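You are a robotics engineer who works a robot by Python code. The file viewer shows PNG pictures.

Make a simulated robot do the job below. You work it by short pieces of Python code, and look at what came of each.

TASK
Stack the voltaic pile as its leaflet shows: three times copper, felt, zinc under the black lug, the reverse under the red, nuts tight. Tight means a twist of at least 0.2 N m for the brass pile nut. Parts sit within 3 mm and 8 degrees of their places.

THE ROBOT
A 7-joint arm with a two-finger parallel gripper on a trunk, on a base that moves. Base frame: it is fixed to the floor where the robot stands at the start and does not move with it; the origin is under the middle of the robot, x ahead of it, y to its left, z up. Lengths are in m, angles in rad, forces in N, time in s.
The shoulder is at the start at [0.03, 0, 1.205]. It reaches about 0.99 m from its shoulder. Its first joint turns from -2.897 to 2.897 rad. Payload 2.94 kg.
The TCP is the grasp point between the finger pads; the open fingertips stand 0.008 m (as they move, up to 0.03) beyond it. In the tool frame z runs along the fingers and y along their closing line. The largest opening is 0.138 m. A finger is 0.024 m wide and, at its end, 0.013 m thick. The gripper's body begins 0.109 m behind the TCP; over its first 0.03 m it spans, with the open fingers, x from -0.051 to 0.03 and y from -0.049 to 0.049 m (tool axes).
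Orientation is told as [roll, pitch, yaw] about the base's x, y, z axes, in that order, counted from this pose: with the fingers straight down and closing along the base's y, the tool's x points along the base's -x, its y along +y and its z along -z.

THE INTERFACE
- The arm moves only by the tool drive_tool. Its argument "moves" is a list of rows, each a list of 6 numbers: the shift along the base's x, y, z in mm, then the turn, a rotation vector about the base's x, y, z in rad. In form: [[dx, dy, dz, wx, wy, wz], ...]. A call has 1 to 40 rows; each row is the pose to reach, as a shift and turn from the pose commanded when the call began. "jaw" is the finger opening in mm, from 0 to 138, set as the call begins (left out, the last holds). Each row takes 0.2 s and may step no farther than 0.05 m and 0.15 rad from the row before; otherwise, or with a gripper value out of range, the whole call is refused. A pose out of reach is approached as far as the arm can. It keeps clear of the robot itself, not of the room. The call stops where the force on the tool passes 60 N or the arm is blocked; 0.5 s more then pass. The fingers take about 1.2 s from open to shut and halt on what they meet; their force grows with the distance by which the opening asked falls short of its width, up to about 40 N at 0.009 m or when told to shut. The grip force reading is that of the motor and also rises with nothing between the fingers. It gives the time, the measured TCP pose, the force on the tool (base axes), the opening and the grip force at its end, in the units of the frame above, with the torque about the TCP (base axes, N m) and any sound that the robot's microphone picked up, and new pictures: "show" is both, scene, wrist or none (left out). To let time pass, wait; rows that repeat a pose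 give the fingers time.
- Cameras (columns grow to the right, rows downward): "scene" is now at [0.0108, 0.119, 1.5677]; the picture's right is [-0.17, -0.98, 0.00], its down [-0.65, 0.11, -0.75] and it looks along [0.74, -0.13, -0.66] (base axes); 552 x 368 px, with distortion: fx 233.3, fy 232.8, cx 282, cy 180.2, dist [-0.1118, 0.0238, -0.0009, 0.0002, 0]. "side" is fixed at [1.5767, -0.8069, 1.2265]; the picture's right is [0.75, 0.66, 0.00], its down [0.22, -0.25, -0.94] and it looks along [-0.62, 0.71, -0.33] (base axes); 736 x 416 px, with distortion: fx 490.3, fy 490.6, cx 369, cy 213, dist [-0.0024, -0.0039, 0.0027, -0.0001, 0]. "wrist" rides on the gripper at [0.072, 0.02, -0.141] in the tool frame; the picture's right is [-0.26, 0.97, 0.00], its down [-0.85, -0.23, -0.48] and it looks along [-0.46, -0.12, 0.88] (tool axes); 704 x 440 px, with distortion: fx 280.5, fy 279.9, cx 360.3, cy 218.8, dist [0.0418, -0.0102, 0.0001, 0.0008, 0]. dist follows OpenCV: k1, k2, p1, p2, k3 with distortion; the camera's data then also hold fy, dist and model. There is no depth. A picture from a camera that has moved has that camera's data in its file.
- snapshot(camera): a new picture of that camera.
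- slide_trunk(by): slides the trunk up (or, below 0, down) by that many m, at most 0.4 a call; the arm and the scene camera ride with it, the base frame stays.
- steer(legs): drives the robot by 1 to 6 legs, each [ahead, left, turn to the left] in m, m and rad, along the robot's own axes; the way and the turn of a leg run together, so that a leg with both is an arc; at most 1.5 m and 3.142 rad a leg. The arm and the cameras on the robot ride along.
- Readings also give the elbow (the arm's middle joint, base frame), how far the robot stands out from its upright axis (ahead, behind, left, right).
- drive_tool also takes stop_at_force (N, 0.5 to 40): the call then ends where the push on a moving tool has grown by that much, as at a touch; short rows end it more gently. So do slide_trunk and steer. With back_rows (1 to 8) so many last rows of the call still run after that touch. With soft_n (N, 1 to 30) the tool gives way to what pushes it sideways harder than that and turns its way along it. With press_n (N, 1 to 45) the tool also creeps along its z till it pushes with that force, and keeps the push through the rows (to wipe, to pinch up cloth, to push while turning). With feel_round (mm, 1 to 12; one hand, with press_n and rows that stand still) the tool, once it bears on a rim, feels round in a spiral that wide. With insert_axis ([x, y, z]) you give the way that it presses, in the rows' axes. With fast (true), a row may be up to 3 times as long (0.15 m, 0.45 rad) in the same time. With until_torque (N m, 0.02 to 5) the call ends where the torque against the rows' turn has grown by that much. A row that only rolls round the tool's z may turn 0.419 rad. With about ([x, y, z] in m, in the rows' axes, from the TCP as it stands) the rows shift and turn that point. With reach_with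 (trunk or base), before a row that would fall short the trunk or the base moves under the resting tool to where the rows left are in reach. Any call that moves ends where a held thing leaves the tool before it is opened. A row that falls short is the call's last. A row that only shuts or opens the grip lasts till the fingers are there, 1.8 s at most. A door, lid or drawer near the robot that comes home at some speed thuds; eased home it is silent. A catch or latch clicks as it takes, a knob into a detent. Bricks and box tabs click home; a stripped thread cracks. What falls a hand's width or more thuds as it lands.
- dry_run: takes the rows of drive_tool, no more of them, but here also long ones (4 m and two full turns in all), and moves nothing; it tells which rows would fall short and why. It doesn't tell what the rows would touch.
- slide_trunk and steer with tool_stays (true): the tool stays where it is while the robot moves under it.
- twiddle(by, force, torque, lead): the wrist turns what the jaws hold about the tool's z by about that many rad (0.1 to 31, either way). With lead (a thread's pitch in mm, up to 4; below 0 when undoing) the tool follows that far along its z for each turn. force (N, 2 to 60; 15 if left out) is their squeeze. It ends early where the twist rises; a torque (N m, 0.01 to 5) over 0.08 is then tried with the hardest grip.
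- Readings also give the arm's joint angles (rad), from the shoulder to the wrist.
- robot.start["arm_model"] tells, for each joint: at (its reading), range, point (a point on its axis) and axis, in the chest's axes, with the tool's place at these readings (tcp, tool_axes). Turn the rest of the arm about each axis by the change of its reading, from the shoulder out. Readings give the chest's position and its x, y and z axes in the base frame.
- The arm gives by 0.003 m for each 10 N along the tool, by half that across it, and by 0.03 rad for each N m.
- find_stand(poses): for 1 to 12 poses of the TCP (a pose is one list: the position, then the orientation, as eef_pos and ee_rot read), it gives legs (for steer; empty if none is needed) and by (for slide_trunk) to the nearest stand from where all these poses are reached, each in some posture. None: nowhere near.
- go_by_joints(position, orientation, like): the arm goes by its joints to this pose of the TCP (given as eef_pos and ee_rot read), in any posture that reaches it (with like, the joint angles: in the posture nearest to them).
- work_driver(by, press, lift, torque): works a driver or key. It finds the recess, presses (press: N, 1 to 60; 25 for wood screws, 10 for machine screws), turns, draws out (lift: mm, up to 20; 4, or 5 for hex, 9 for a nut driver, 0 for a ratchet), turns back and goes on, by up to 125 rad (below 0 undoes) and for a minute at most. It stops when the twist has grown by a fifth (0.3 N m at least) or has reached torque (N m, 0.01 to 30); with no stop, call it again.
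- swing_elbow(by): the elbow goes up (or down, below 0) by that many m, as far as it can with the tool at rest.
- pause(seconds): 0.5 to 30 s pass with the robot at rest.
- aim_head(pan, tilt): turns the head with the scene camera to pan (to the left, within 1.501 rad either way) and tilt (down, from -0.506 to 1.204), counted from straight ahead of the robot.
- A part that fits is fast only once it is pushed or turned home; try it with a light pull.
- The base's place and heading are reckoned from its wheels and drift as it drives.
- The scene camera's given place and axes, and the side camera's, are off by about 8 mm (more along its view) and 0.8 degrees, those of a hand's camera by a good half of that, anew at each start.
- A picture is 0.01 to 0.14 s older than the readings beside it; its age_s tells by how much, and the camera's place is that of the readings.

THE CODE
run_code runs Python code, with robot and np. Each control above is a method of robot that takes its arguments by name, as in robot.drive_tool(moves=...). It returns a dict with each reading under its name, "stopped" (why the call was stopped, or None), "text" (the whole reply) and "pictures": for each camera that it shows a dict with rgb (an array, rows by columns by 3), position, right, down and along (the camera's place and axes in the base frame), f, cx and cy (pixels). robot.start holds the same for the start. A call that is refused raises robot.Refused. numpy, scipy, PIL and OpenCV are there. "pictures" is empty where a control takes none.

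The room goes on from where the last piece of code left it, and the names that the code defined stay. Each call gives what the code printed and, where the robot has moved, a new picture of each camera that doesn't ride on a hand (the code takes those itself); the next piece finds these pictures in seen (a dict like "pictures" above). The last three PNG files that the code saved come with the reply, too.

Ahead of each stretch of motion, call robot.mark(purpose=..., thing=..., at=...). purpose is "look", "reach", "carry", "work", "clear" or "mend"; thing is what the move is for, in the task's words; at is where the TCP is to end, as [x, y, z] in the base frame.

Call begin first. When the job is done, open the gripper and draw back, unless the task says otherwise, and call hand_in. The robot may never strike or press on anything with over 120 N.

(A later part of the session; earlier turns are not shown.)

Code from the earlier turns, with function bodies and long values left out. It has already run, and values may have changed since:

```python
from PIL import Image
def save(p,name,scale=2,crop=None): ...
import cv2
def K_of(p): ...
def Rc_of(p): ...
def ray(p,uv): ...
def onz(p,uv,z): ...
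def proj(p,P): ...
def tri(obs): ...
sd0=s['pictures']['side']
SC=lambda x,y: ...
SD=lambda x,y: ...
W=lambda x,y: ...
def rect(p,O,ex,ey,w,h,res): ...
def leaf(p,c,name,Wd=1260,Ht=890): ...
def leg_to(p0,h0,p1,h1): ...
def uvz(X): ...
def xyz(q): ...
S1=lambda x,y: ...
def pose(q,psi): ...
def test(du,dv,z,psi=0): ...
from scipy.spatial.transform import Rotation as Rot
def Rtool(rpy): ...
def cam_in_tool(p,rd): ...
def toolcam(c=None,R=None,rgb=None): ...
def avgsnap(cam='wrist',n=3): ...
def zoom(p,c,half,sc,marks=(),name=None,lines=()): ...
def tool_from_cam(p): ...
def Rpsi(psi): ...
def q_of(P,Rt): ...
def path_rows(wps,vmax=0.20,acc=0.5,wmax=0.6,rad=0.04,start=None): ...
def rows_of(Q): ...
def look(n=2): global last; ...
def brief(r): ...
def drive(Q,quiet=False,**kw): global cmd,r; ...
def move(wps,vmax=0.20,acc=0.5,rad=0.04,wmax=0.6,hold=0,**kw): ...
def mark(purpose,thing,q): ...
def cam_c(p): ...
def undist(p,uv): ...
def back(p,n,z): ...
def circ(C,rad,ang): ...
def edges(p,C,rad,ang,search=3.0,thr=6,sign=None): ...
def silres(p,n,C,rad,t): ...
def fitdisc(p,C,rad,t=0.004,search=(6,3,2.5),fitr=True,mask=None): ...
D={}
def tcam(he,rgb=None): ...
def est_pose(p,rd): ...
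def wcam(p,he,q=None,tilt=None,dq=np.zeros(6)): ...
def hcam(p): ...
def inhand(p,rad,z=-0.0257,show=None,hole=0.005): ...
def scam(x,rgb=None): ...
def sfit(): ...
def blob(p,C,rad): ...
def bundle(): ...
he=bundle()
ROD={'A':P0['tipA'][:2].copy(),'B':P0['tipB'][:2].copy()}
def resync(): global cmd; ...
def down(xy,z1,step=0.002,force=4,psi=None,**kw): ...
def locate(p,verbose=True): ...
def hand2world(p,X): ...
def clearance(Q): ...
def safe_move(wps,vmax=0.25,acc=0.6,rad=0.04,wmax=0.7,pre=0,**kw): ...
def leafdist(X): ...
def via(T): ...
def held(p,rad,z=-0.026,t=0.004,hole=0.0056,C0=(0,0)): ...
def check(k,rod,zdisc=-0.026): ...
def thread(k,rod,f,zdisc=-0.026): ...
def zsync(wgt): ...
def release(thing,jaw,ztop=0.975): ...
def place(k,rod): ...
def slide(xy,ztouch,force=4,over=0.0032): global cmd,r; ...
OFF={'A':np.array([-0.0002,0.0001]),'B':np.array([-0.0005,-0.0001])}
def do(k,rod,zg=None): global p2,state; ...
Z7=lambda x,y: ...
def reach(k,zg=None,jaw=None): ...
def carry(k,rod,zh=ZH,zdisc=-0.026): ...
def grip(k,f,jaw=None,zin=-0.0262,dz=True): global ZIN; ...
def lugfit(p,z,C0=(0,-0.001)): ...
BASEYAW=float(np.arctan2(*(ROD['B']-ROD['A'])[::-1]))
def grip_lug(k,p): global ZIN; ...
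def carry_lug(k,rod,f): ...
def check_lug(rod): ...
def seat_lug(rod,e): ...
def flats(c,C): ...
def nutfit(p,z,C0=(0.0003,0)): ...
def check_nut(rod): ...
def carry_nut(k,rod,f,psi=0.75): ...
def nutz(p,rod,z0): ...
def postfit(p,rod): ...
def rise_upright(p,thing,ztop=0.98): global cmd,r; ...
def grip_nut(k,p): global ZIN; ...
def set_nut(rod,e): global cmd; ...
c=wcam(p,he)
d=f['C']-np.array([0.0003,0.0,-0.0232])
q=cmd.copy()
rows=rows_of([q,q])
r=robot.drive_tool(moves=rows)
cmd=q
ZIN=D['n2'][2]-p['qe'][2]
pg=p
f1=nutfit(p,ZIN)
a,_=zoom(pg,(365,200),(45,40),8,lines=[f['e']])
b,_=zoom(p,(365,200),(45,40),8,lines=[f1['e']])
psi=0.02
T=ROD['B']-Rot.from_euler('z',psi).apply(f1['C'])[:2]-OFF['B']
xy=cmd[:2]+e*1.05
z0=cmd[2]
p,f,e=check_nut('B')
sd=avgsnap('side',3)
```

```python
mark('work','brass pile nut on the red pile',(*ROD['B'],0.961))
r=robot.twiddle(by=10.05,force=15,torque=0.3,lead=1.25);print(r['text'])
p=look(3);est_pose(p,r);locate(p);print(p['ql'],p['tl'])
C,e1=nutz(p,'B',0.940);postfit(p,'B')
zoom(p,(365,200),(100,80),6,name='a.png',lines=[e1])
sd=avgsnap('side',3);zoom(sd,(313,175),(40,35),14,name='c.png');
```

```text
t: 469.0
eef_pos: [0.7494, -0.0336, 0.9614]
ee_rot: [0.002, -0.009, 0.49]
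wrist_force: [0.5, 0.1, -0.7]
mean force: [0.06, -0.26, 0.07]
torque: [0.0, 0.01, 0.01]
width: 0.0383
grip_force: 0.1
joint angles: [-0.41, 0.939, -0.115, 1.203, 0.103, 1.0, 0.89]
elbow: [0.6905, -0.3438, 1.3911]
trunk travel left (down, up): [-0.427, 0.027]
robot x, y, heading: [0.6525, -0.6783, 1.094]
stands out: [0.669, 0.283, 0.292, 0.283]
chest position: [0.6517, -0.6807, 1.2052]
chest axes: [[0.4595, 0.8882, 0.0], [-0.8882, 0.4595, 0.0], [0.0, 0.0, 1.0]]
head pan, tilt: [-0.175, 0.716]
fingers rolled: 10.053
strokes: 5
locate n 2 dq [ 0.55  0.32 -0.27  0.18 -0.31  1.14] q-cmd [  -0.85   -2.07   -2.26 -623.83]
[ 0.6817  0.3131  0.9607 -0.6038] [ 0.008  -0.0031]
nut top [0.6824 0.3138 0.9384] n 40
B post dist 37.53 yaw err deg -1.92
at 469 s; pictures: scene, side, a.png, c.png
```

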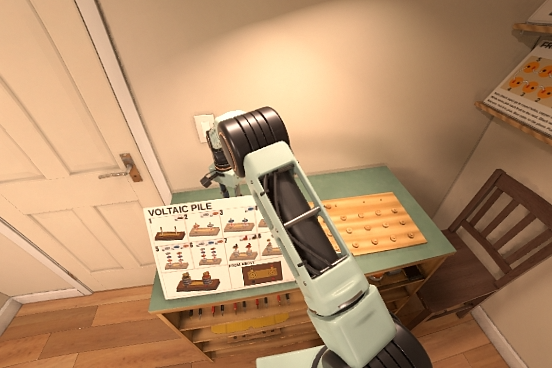

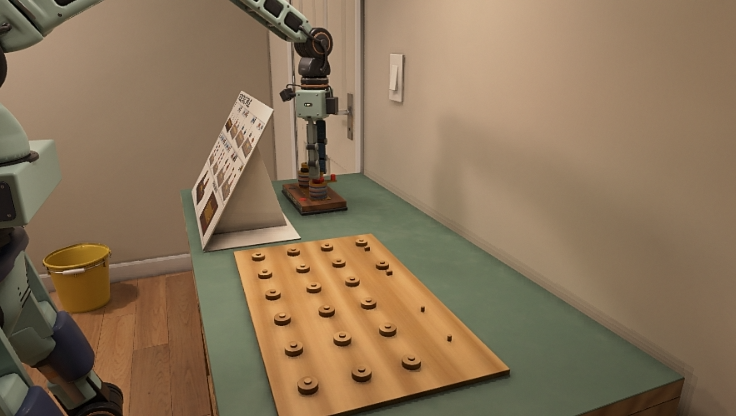

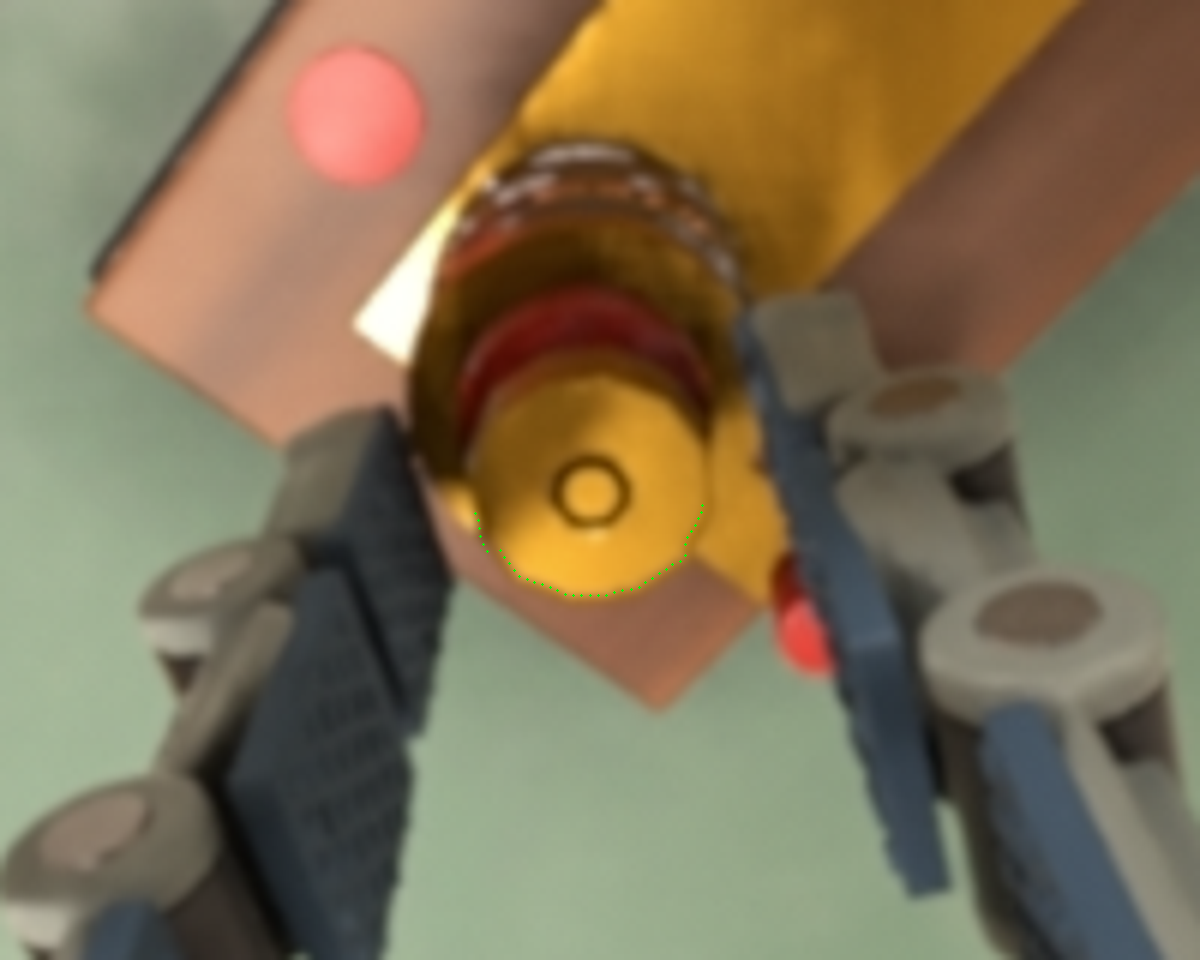

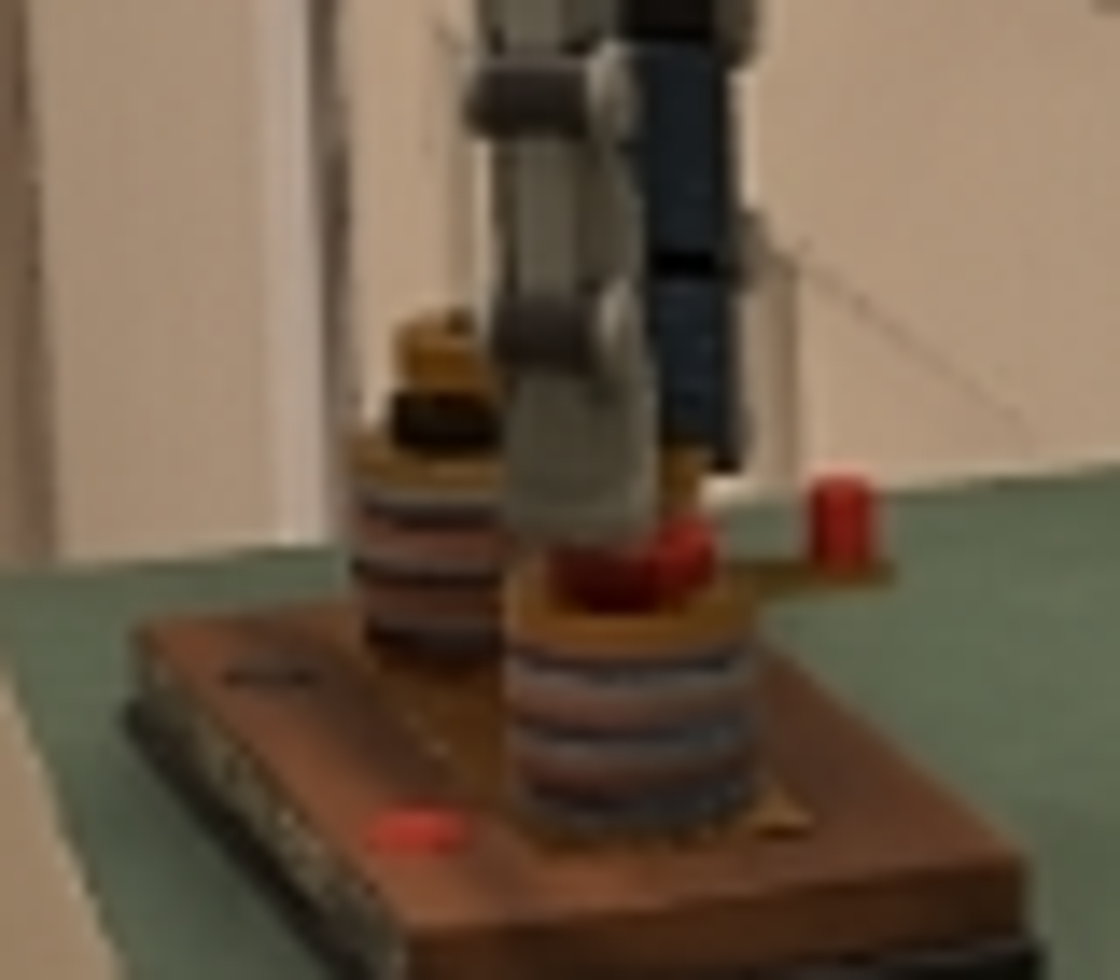

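```python
mark('work','brass pile nut on the red pile',(*ROD['B'],0.961))
cmd=p['ql'].copy();tl=p['tl']
Q=path_rows([(*(ROD['B']-np.array([0.0003,0.0])),0.964,0.02)],vmax=0.2,acc=0.6,wmax=0.7);rows=rows_of(Q)
for i,row in enumerate(rows):
    fr=(i+1)/len(rows)
    row[3:6]=[float(x) for x in (Rot.from_euler('z',row[5])*Rot.from_rotvec(xyz((-tl[0]*fr,-tl[1]*fr,0)))).as_rotvec()]
r=robot.drive_tool(moves=rows);assert not r['stopped'];cmd=Q[-1].copy()
p=look(2);est_pose(p,r);locate(p);print(p['ql'],p['tl'])
assert np.abs(p['ql'][:2]-ROD['B']).max()<0.002 and 0.9625<p['ql'][2]<0.9655
r=robot.twiddle(by=22.0,force=15,torque=0.3,lead=1.25);print(r['text'])
p=look(3);est_pose(p,r);locate(p);print(p['ql'],p['tl'])
C,e1=nutz(p,'B',0.937);postfit(p,'B');postfit(p,'A')
zoom(p,(400,190),(170,110),4,name='a.png',lines=[e1])
sd=avgsnap('side',3);zoom(sd,(313,175),(40,35),14,name='c.png');
```

```text
locate n 2 dq [0.04 1.12 0.49 0.28 0.12 0.52] q-cmd [ 0.28  0.26 -0.57 -4.42]
[0.6823 0.3141 0.9634 0.0156] [0.0017 0.0008]
t: 524.9
eef_pos: [0.7514, -0.0333, 0.9596]
ee_rot: [0.0, 0.016, -0.839]
wrist_force: [-1.1, -0.4, 0.3]
mean force: [-0.07, -0.3, -0.01]
torque: [-0.02, 0.0, 0.01]
width: 0.0392
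grip_force: 0.0
joint angles: [-0.545, 0.967, -0.372, 1.21, 0.372, 1.021, 2.059]
elbow: [0.6557, -0.3373, 1.389]
trunk travel left (down, up): [-0.427, 0.027]
robot x, y, heading: [0.6525, -0.6784, 1.094]
stands out: [0.684, 0.283, 0.293, 0.283]
chest position: [0.6517, -0.6808, 1.2052]
chest axes: [[0.4595, 0.8882, 0.0001], [-0.8882, 0.4595, 0.0], [0.0, -0.0001, 1.0]]
head pan, tilt: [-0.175, 0.716]
fingers rolled: 14.748
strokes: 7
stopped: the twist at the wrist rose to the torque asked for
locate n 1 dq [ 0.49  0.58 -0.21  0.25 -0.29 -0.24] q-cmd [    0.24    -0.21    -4.81 -1953.98]
[ 0.6823  0.3136  0.9592 -1.934 ] [0.0063 0.0156]
nut top [0.6822 0.3136 0.9353] n 37
B post dist 37.9 yaw err deg 0.57
A post dist 31.53 yaw err deg 11.24
at 525 s; pictures: scene, side, a.png, c.png
```

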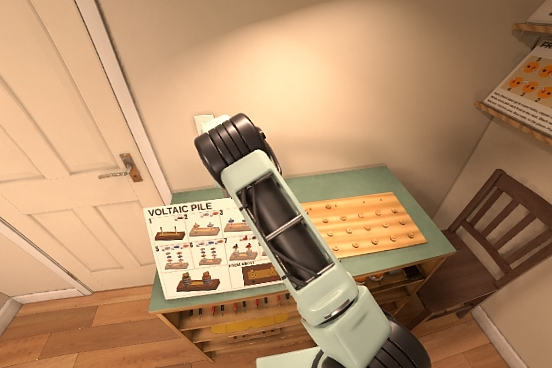

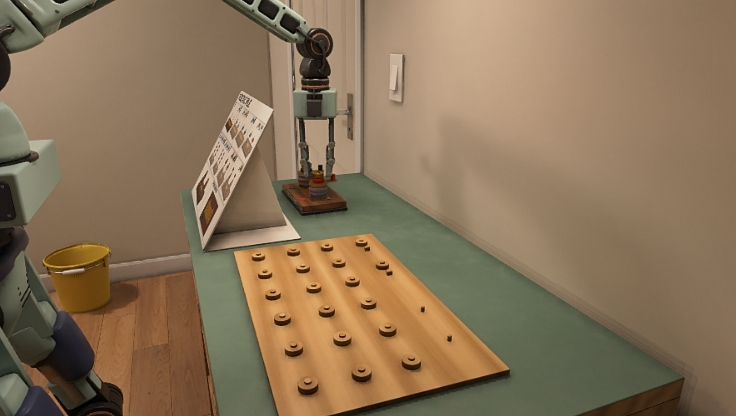

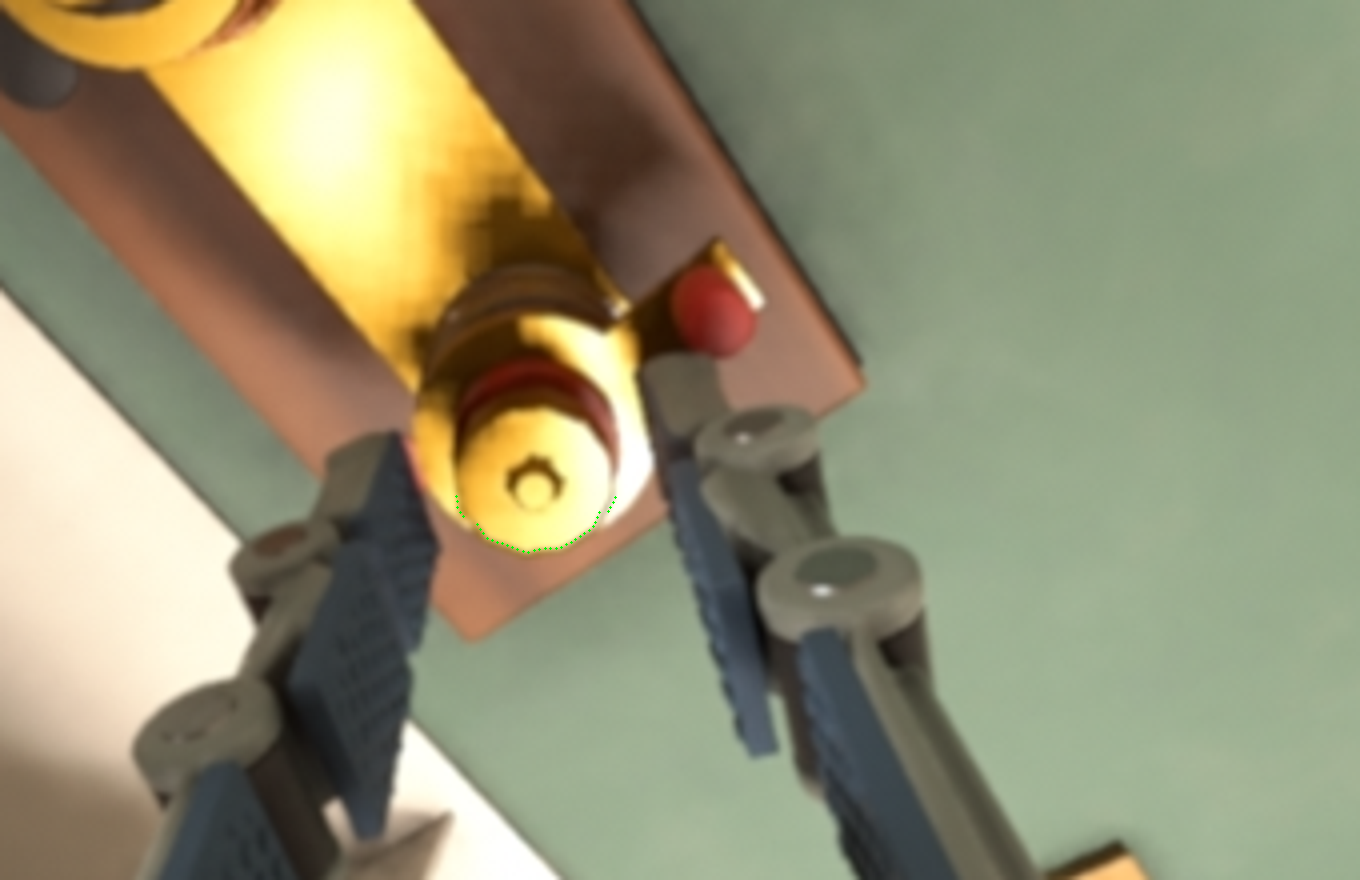

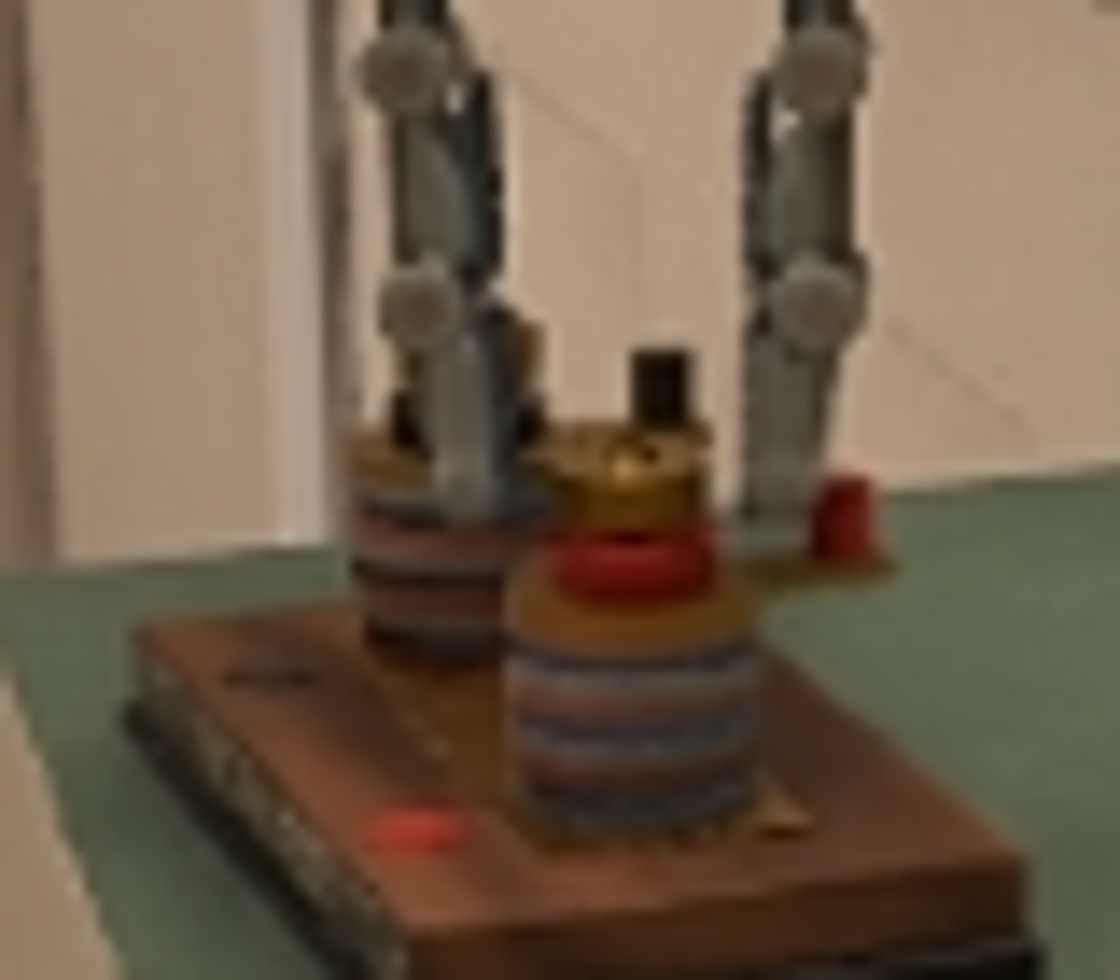

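```python
cmd=p['ql'].copy();tl=p['tl']
mark('clear','finished voltaic pile',(0.93,0.30,1.16))
Q=path_rows([(cmd[0],cmd[1],1.0,cmd[3]),(0.715,0.318,1.035,-1.2)],vmax=0.2,acc=0.5,wmax=0.7,rad=0.012);print(clearance(Q));assert clearance(Q)>0.02
rows=rows_of(Q)
for i,row in enumerate(rows):
    fr=(i+1)/len(rows)
    row[3:6]=[float(x) for x in (Rot.from_euler('z',row[5])*Rot.from_rotvec(xyz((-tl[0]*fr,-tl[1]*fr,0)))).as_rotvec()]
r=robot.drive_tool(moves=rows);brief(r);assert not r['stopped'];cmd=Q[-1].copy()
p=look(4);est_pose(p,r);locate(p)
ee=[]
for rod in 'AB':
    C,e1=nutz(p,rod,0.9365);Cp,e2=postfit(p,rod);ee+=[e1,e2]
c=wcam(p,he,dq=p['dq'])
zoom(p,proj(c,(0.63,0.32,0.91))[0],(130,100),6,name='a.png',lines=ee)
sd=avgsnap('side',6);zoom(sd,(315,184),(36,32),16,name='c.png');
```

```text
0.05910709515770613
t 527.2 stop None pos [0.7152 0.3172 1.0357] F [-0.4  1.2 -0.3] T [ 0.02 -0.01  0.02] w 0.0392 g 0.0 elbow [ 0.779 -0.009  1.425] []
Traceback (most recent call last):
  File "code73", line 10, in <module>
    p=look(4);est_pose(p,r);locate(p)
                            ~~~~~~^^^
  File "code24", line 5, in locate
    f=fitdisc(c,P0[nm],0.0088,t=0,search=(4,2.5,2))
  File "code13", line 49, in fitdisc
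    e,i=edges(p,C,rad,ang,sr);n=undist(p,e)
                                ~~~~~~^^^^^
  File "code13", line 15, in undist
    n=cv2.undistortPointsIter(np.array(uv,float).reshape(-1,1,2),K_of(p),np.array(p['dist'],float),None,None,(3,50,1e-9))[:,0]
      ~~~~~~~~~~~~~~~~~~~~~~~^^^^^^^^^^^^^^^^^^^^^^^^^^^^^^^^^^^^^^^^^^^^^^^^^^^^^^^^^^^^^^^^^^^^^^^^^^^^^^^^^^^^^^^^^^^^
cv2.error: OpenCV(4.12.0) /io/opencv/modules/calib3d/src/undistort.dispatch.cpp:347: error: (-215:Assertion failed) CV_IS_MAT(_src) && CV_IS_MAT(_dst) && (_src->rows == 1 || _src->cols == 1) && (_dst->rows == 1 || _dst->cols == 1) && _src->cols + _src->rows - 1 == _dst->rows + _dst->cols - 1 && (CV_MAT_TYPE(_src->type) == CV_32FC2 || CV_MAT_TYPE(_src->type) == CV_64FC2) && (CV_MAT_TYPE(_dst->type) == CV_32FC2 || CV_MAT_TYPE(_dst->type) == CV_64FC2) in function 'cvUndistortPointsInternal'
at 527 s; pictures: scene, side
```

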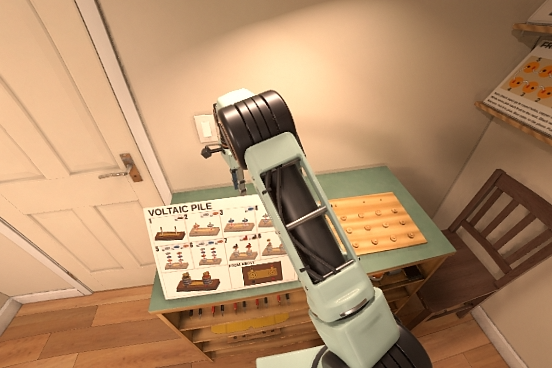

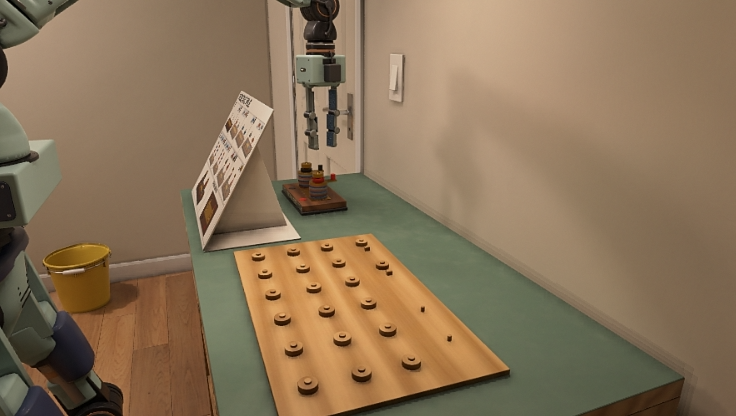

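```python
p['dq']=np.zeros(6)
c=wcam(p,he);ee=[]
for rod in 'AB':
    try:
        C,e1=nutz(p,rod,0.9365);ee.append(e1)
    except Exception as ex: print(rod,'nut fit failed')
    try:
        Cp,e2=postfit(p,rod);ee.append(e2)
    except Exception as ex: print(rod,'post fit failed')
save(p,'b.png',2)
im=rect(c,(0.52,0.385,0.925),(1,0,0),(0,-1,0),0.22,0.14,0.00018);Image.fromarray(im).save('a.png')
sd=avgsnap('side',8);zoom(sd,(315,184),(36,32),16,name='c.png');
```

```text
nut top [0.5788 0.3118 0.9396] n 10
A post dist 33.93 yaw err deg -0.95
nut top [0.6823 0.313  0.94  ] n 33
B post dist 37.72 yaw err deg 0.03
at 527 s; pictures: b.png, a.png, c.png
```

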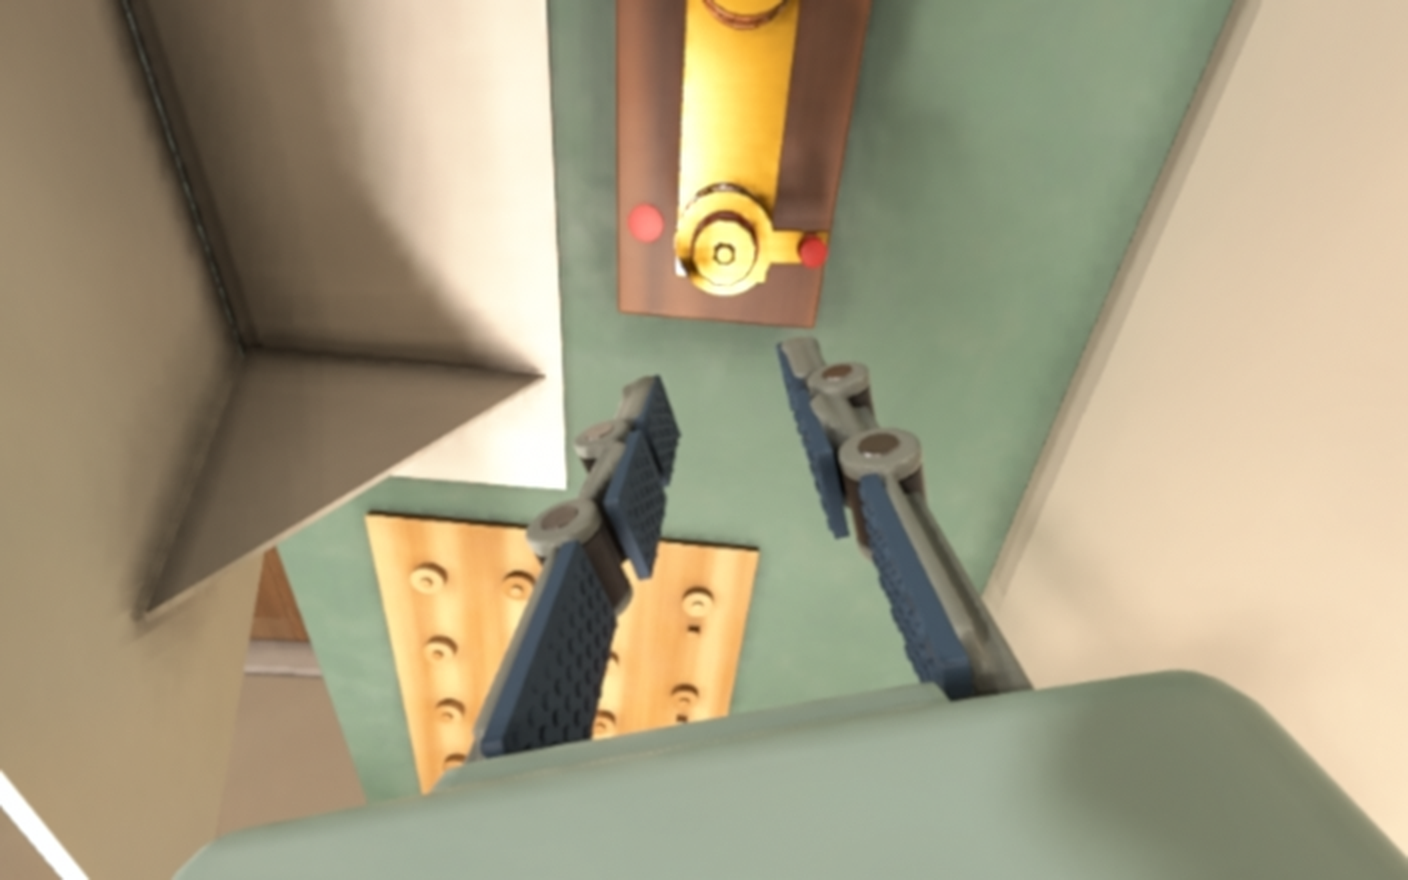

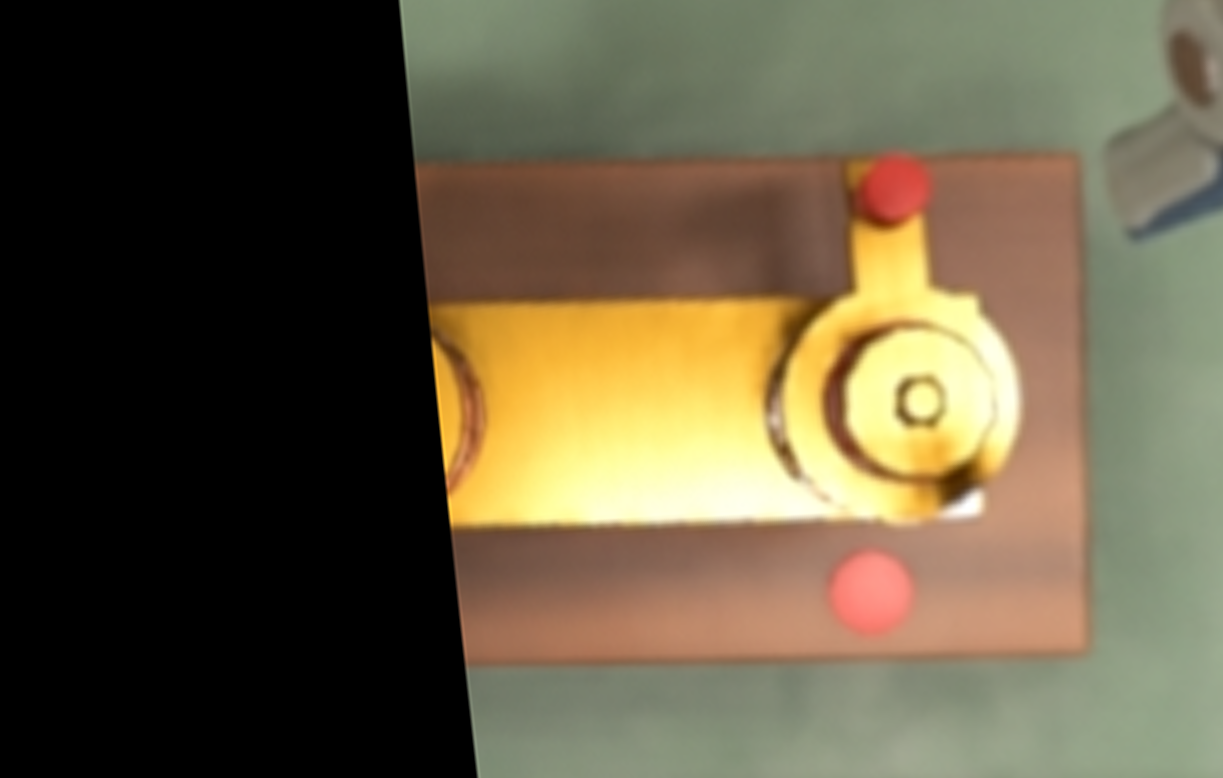

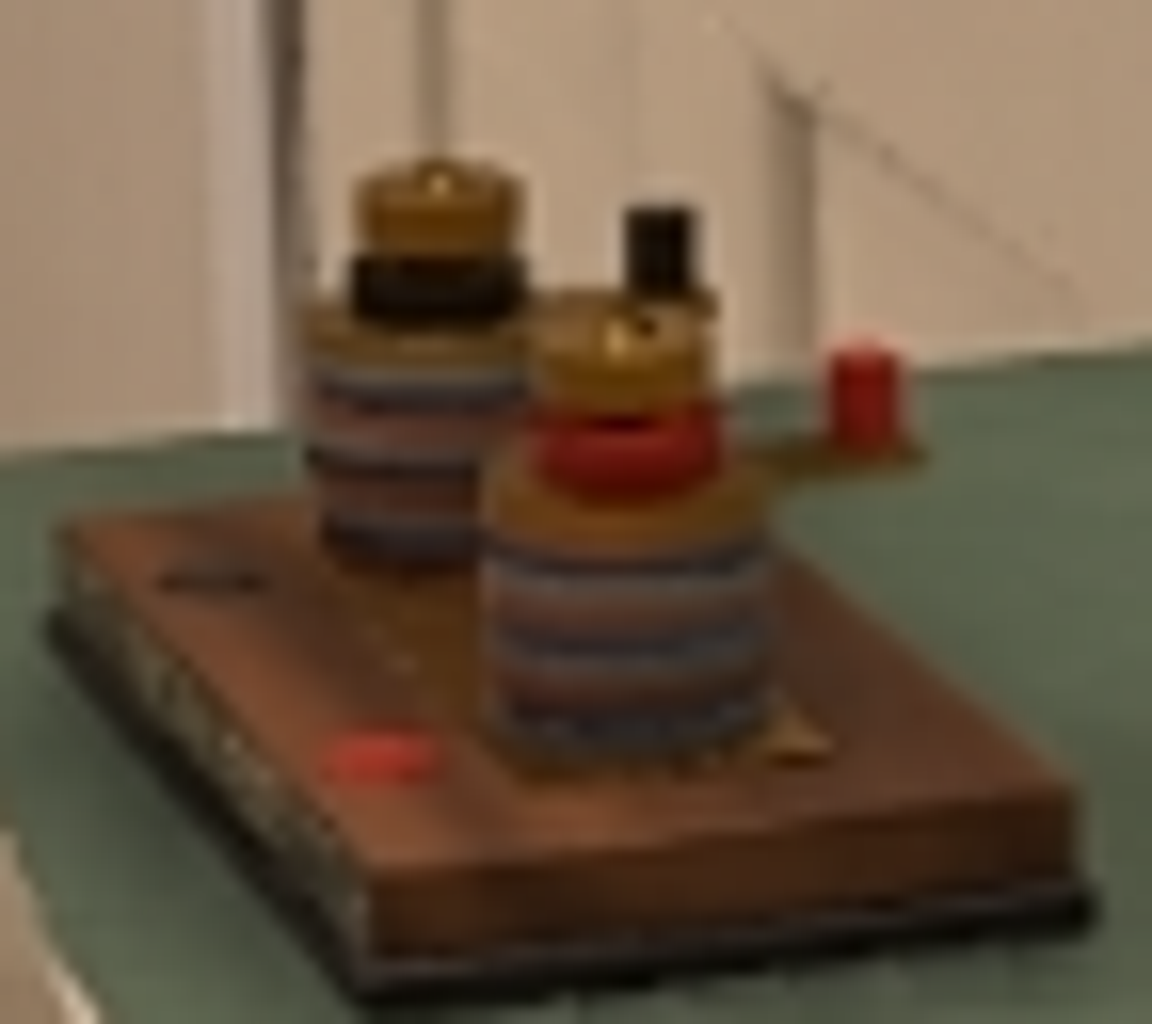

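```python
mark('clear','finished voltaic pile',(0.80,0.325,1.11))
safe_move([(0.80,0.325,1.11,0)],vmax=0.2,acc=0.5,jaw=138)
p=look(4);est_pose(p,r);locate(p);ee=[]
for rod in 'AB':
    C,e1=nutz(p,rod,0.9365);Cp,e2=postfit(p,rod);ee+=[e1,e2]
c=wcam(p,he,dq=p['dq'])
save(p,'b.png',2)
zoom(p,proj(c,(0.63,0.32,0.91))[0],(100,60),8,name='a.png',lines=ee)
sd=avgsnap('side',4)
d=np.abs(sd['rgb'].astype(int)-sd0['rgb'].astype(int)).max(2)
Image.fromarray(np.clip(d*3,0,255).astype(np.uint8)).resize((1472,832)).save('c.png')
```

```text
t 529.9 stop None pos [0.8003 0.3252 1.111 ] F [-0.8 -0.5 -0.7] T [-0.04  0.05  0.02] w 0.1381 g 0.0 elbow [ 0.853 -0.016  1.454] []
locate n 2 dq [-0.4   0.87  0.14  0.77  0.47  0.22] q-cmd [-0.35  0.47  0.48 -3.3 ]
nut top [0.5788 0.3119 0.9366] n 39
A post dist 38.0 yaw err deg 2.23
nut top [0.6823 0.3143 0.9328] n 38
B post dist 39.08 yaw err deg 4.6
at 530 s; pictures: scene, side, b.png, a.png, c.png
```

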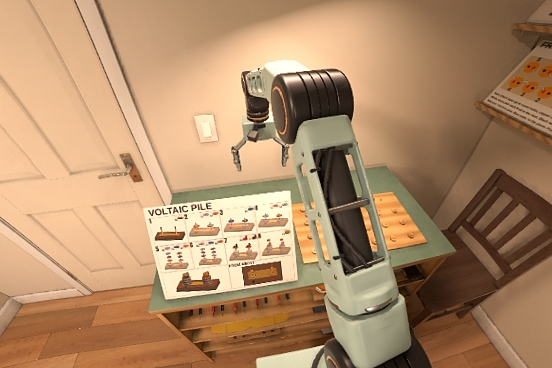

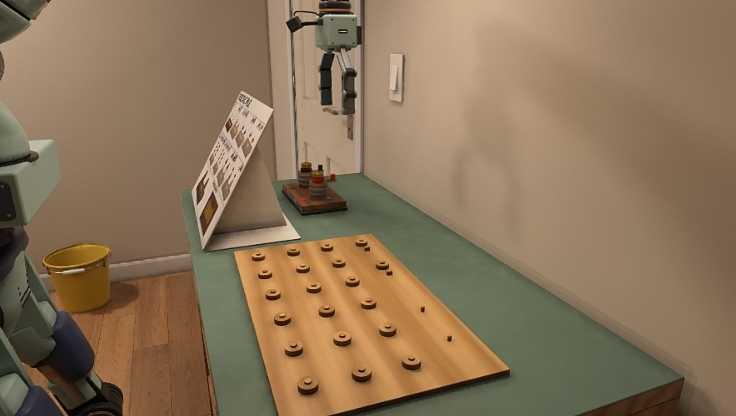

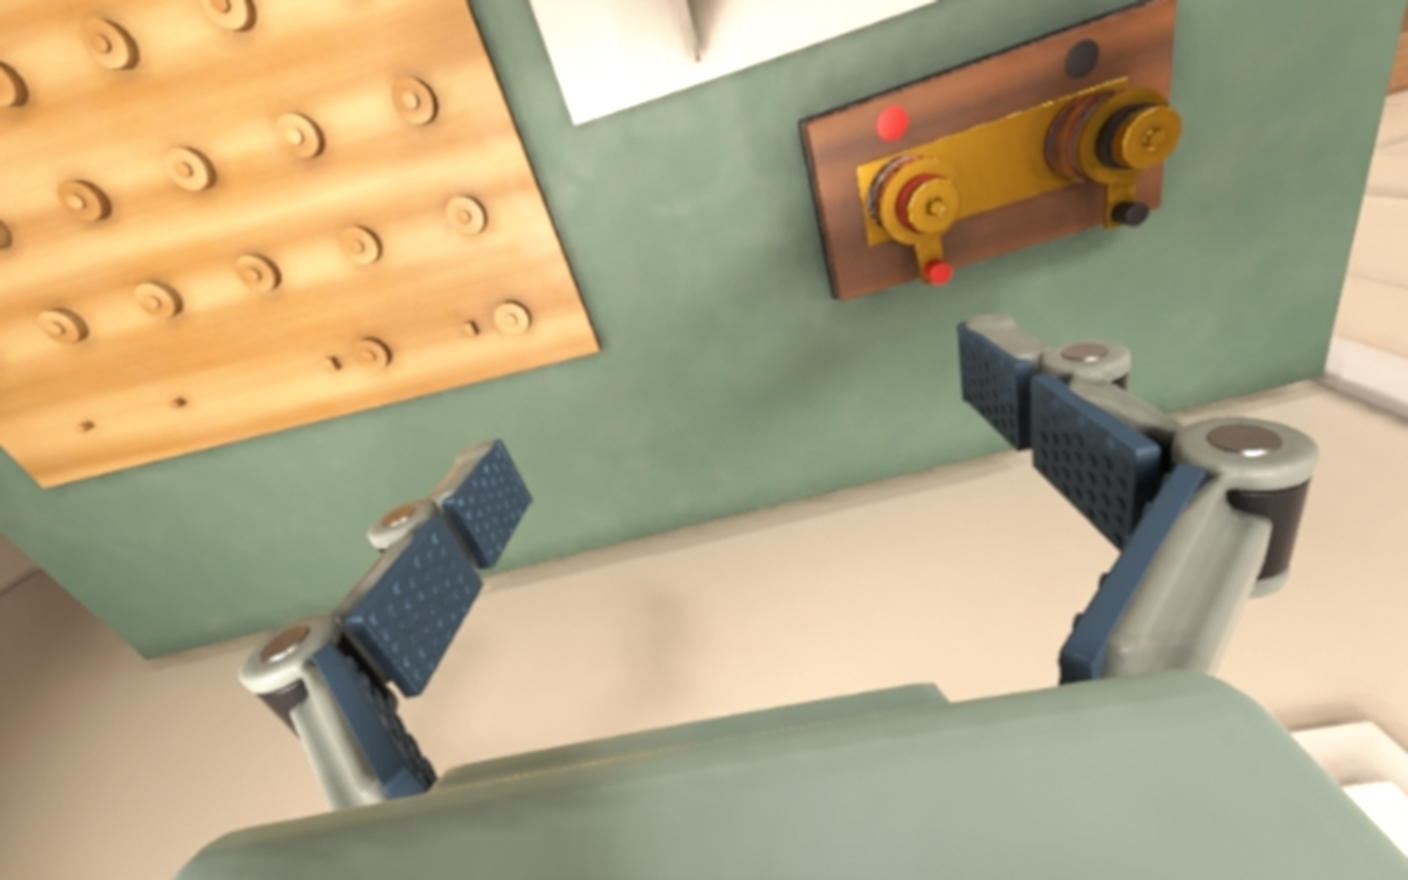

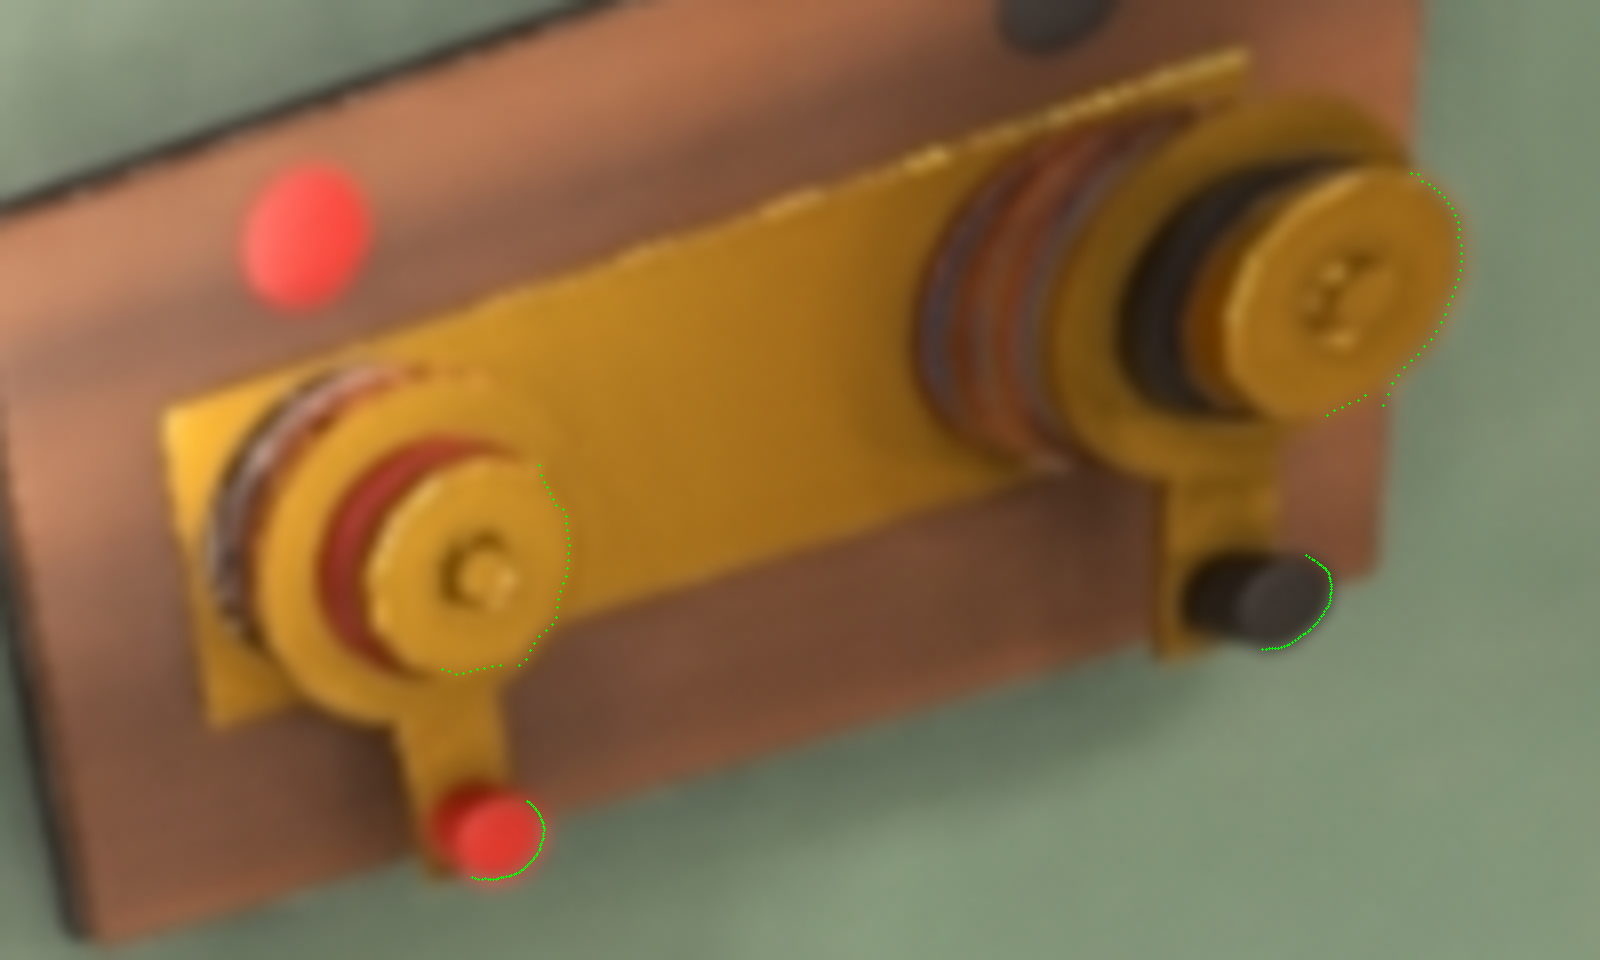

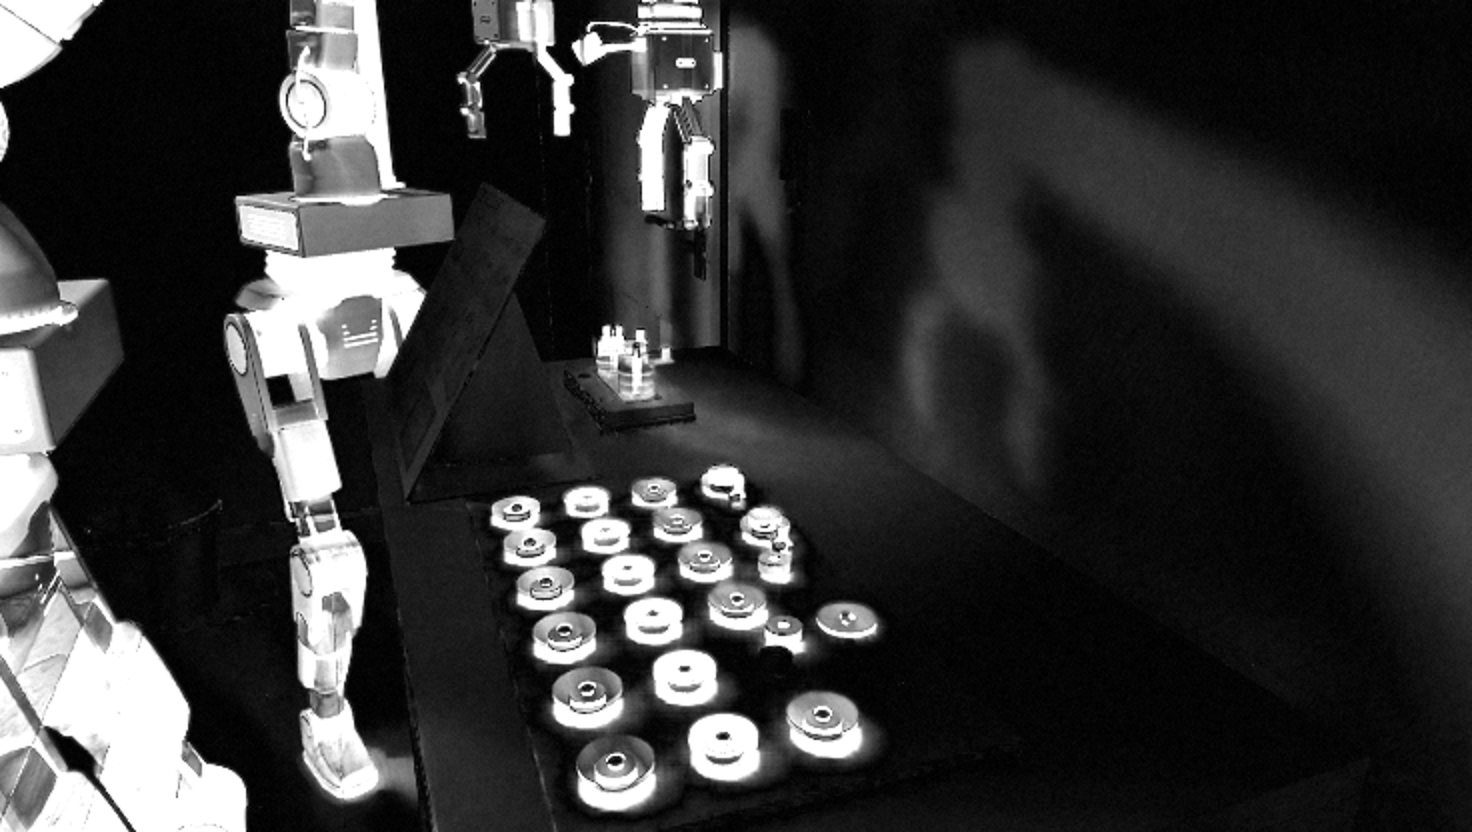

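```python
e1v=np.array([np.cos(BASEYAW),np.sin(BASEYAW),0]);e2v=np.array([-np.sin(BASEYAW),np.cos(BASEYAW),0])
res=0.00015
im=rect(c,np.r_[ROD['A'],0.9147]-0.035*e1v+0.06*e2v,e1v,-e2v,0.175,0.095,res).copy()
for x in (0.035,0.035+np.linalg.norm(ROD['B']-ROD['A'])):
    for dx in (-0.007,0.007): cv2.line(im,(int((x+dx)/res),int(0.012/res)),(int((x+dx)/res),int(0.04/res)),(0,255,0),1)
    cv2.circle(im,(int(x/res),int(0.06/res)),int(0.022/res),(0,255,0),1)
Image.fromarray(im).save('a.png')
```

```text
at 530 s; pictures: a.png
```

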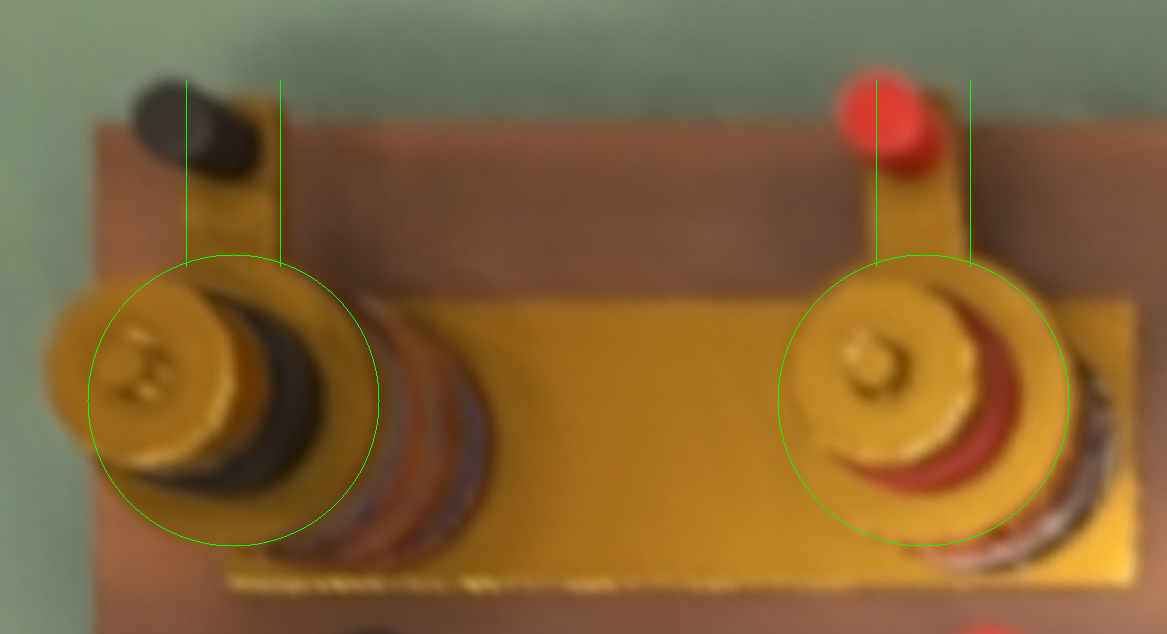

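Request:
hand_in()

```text
Handed in.
```

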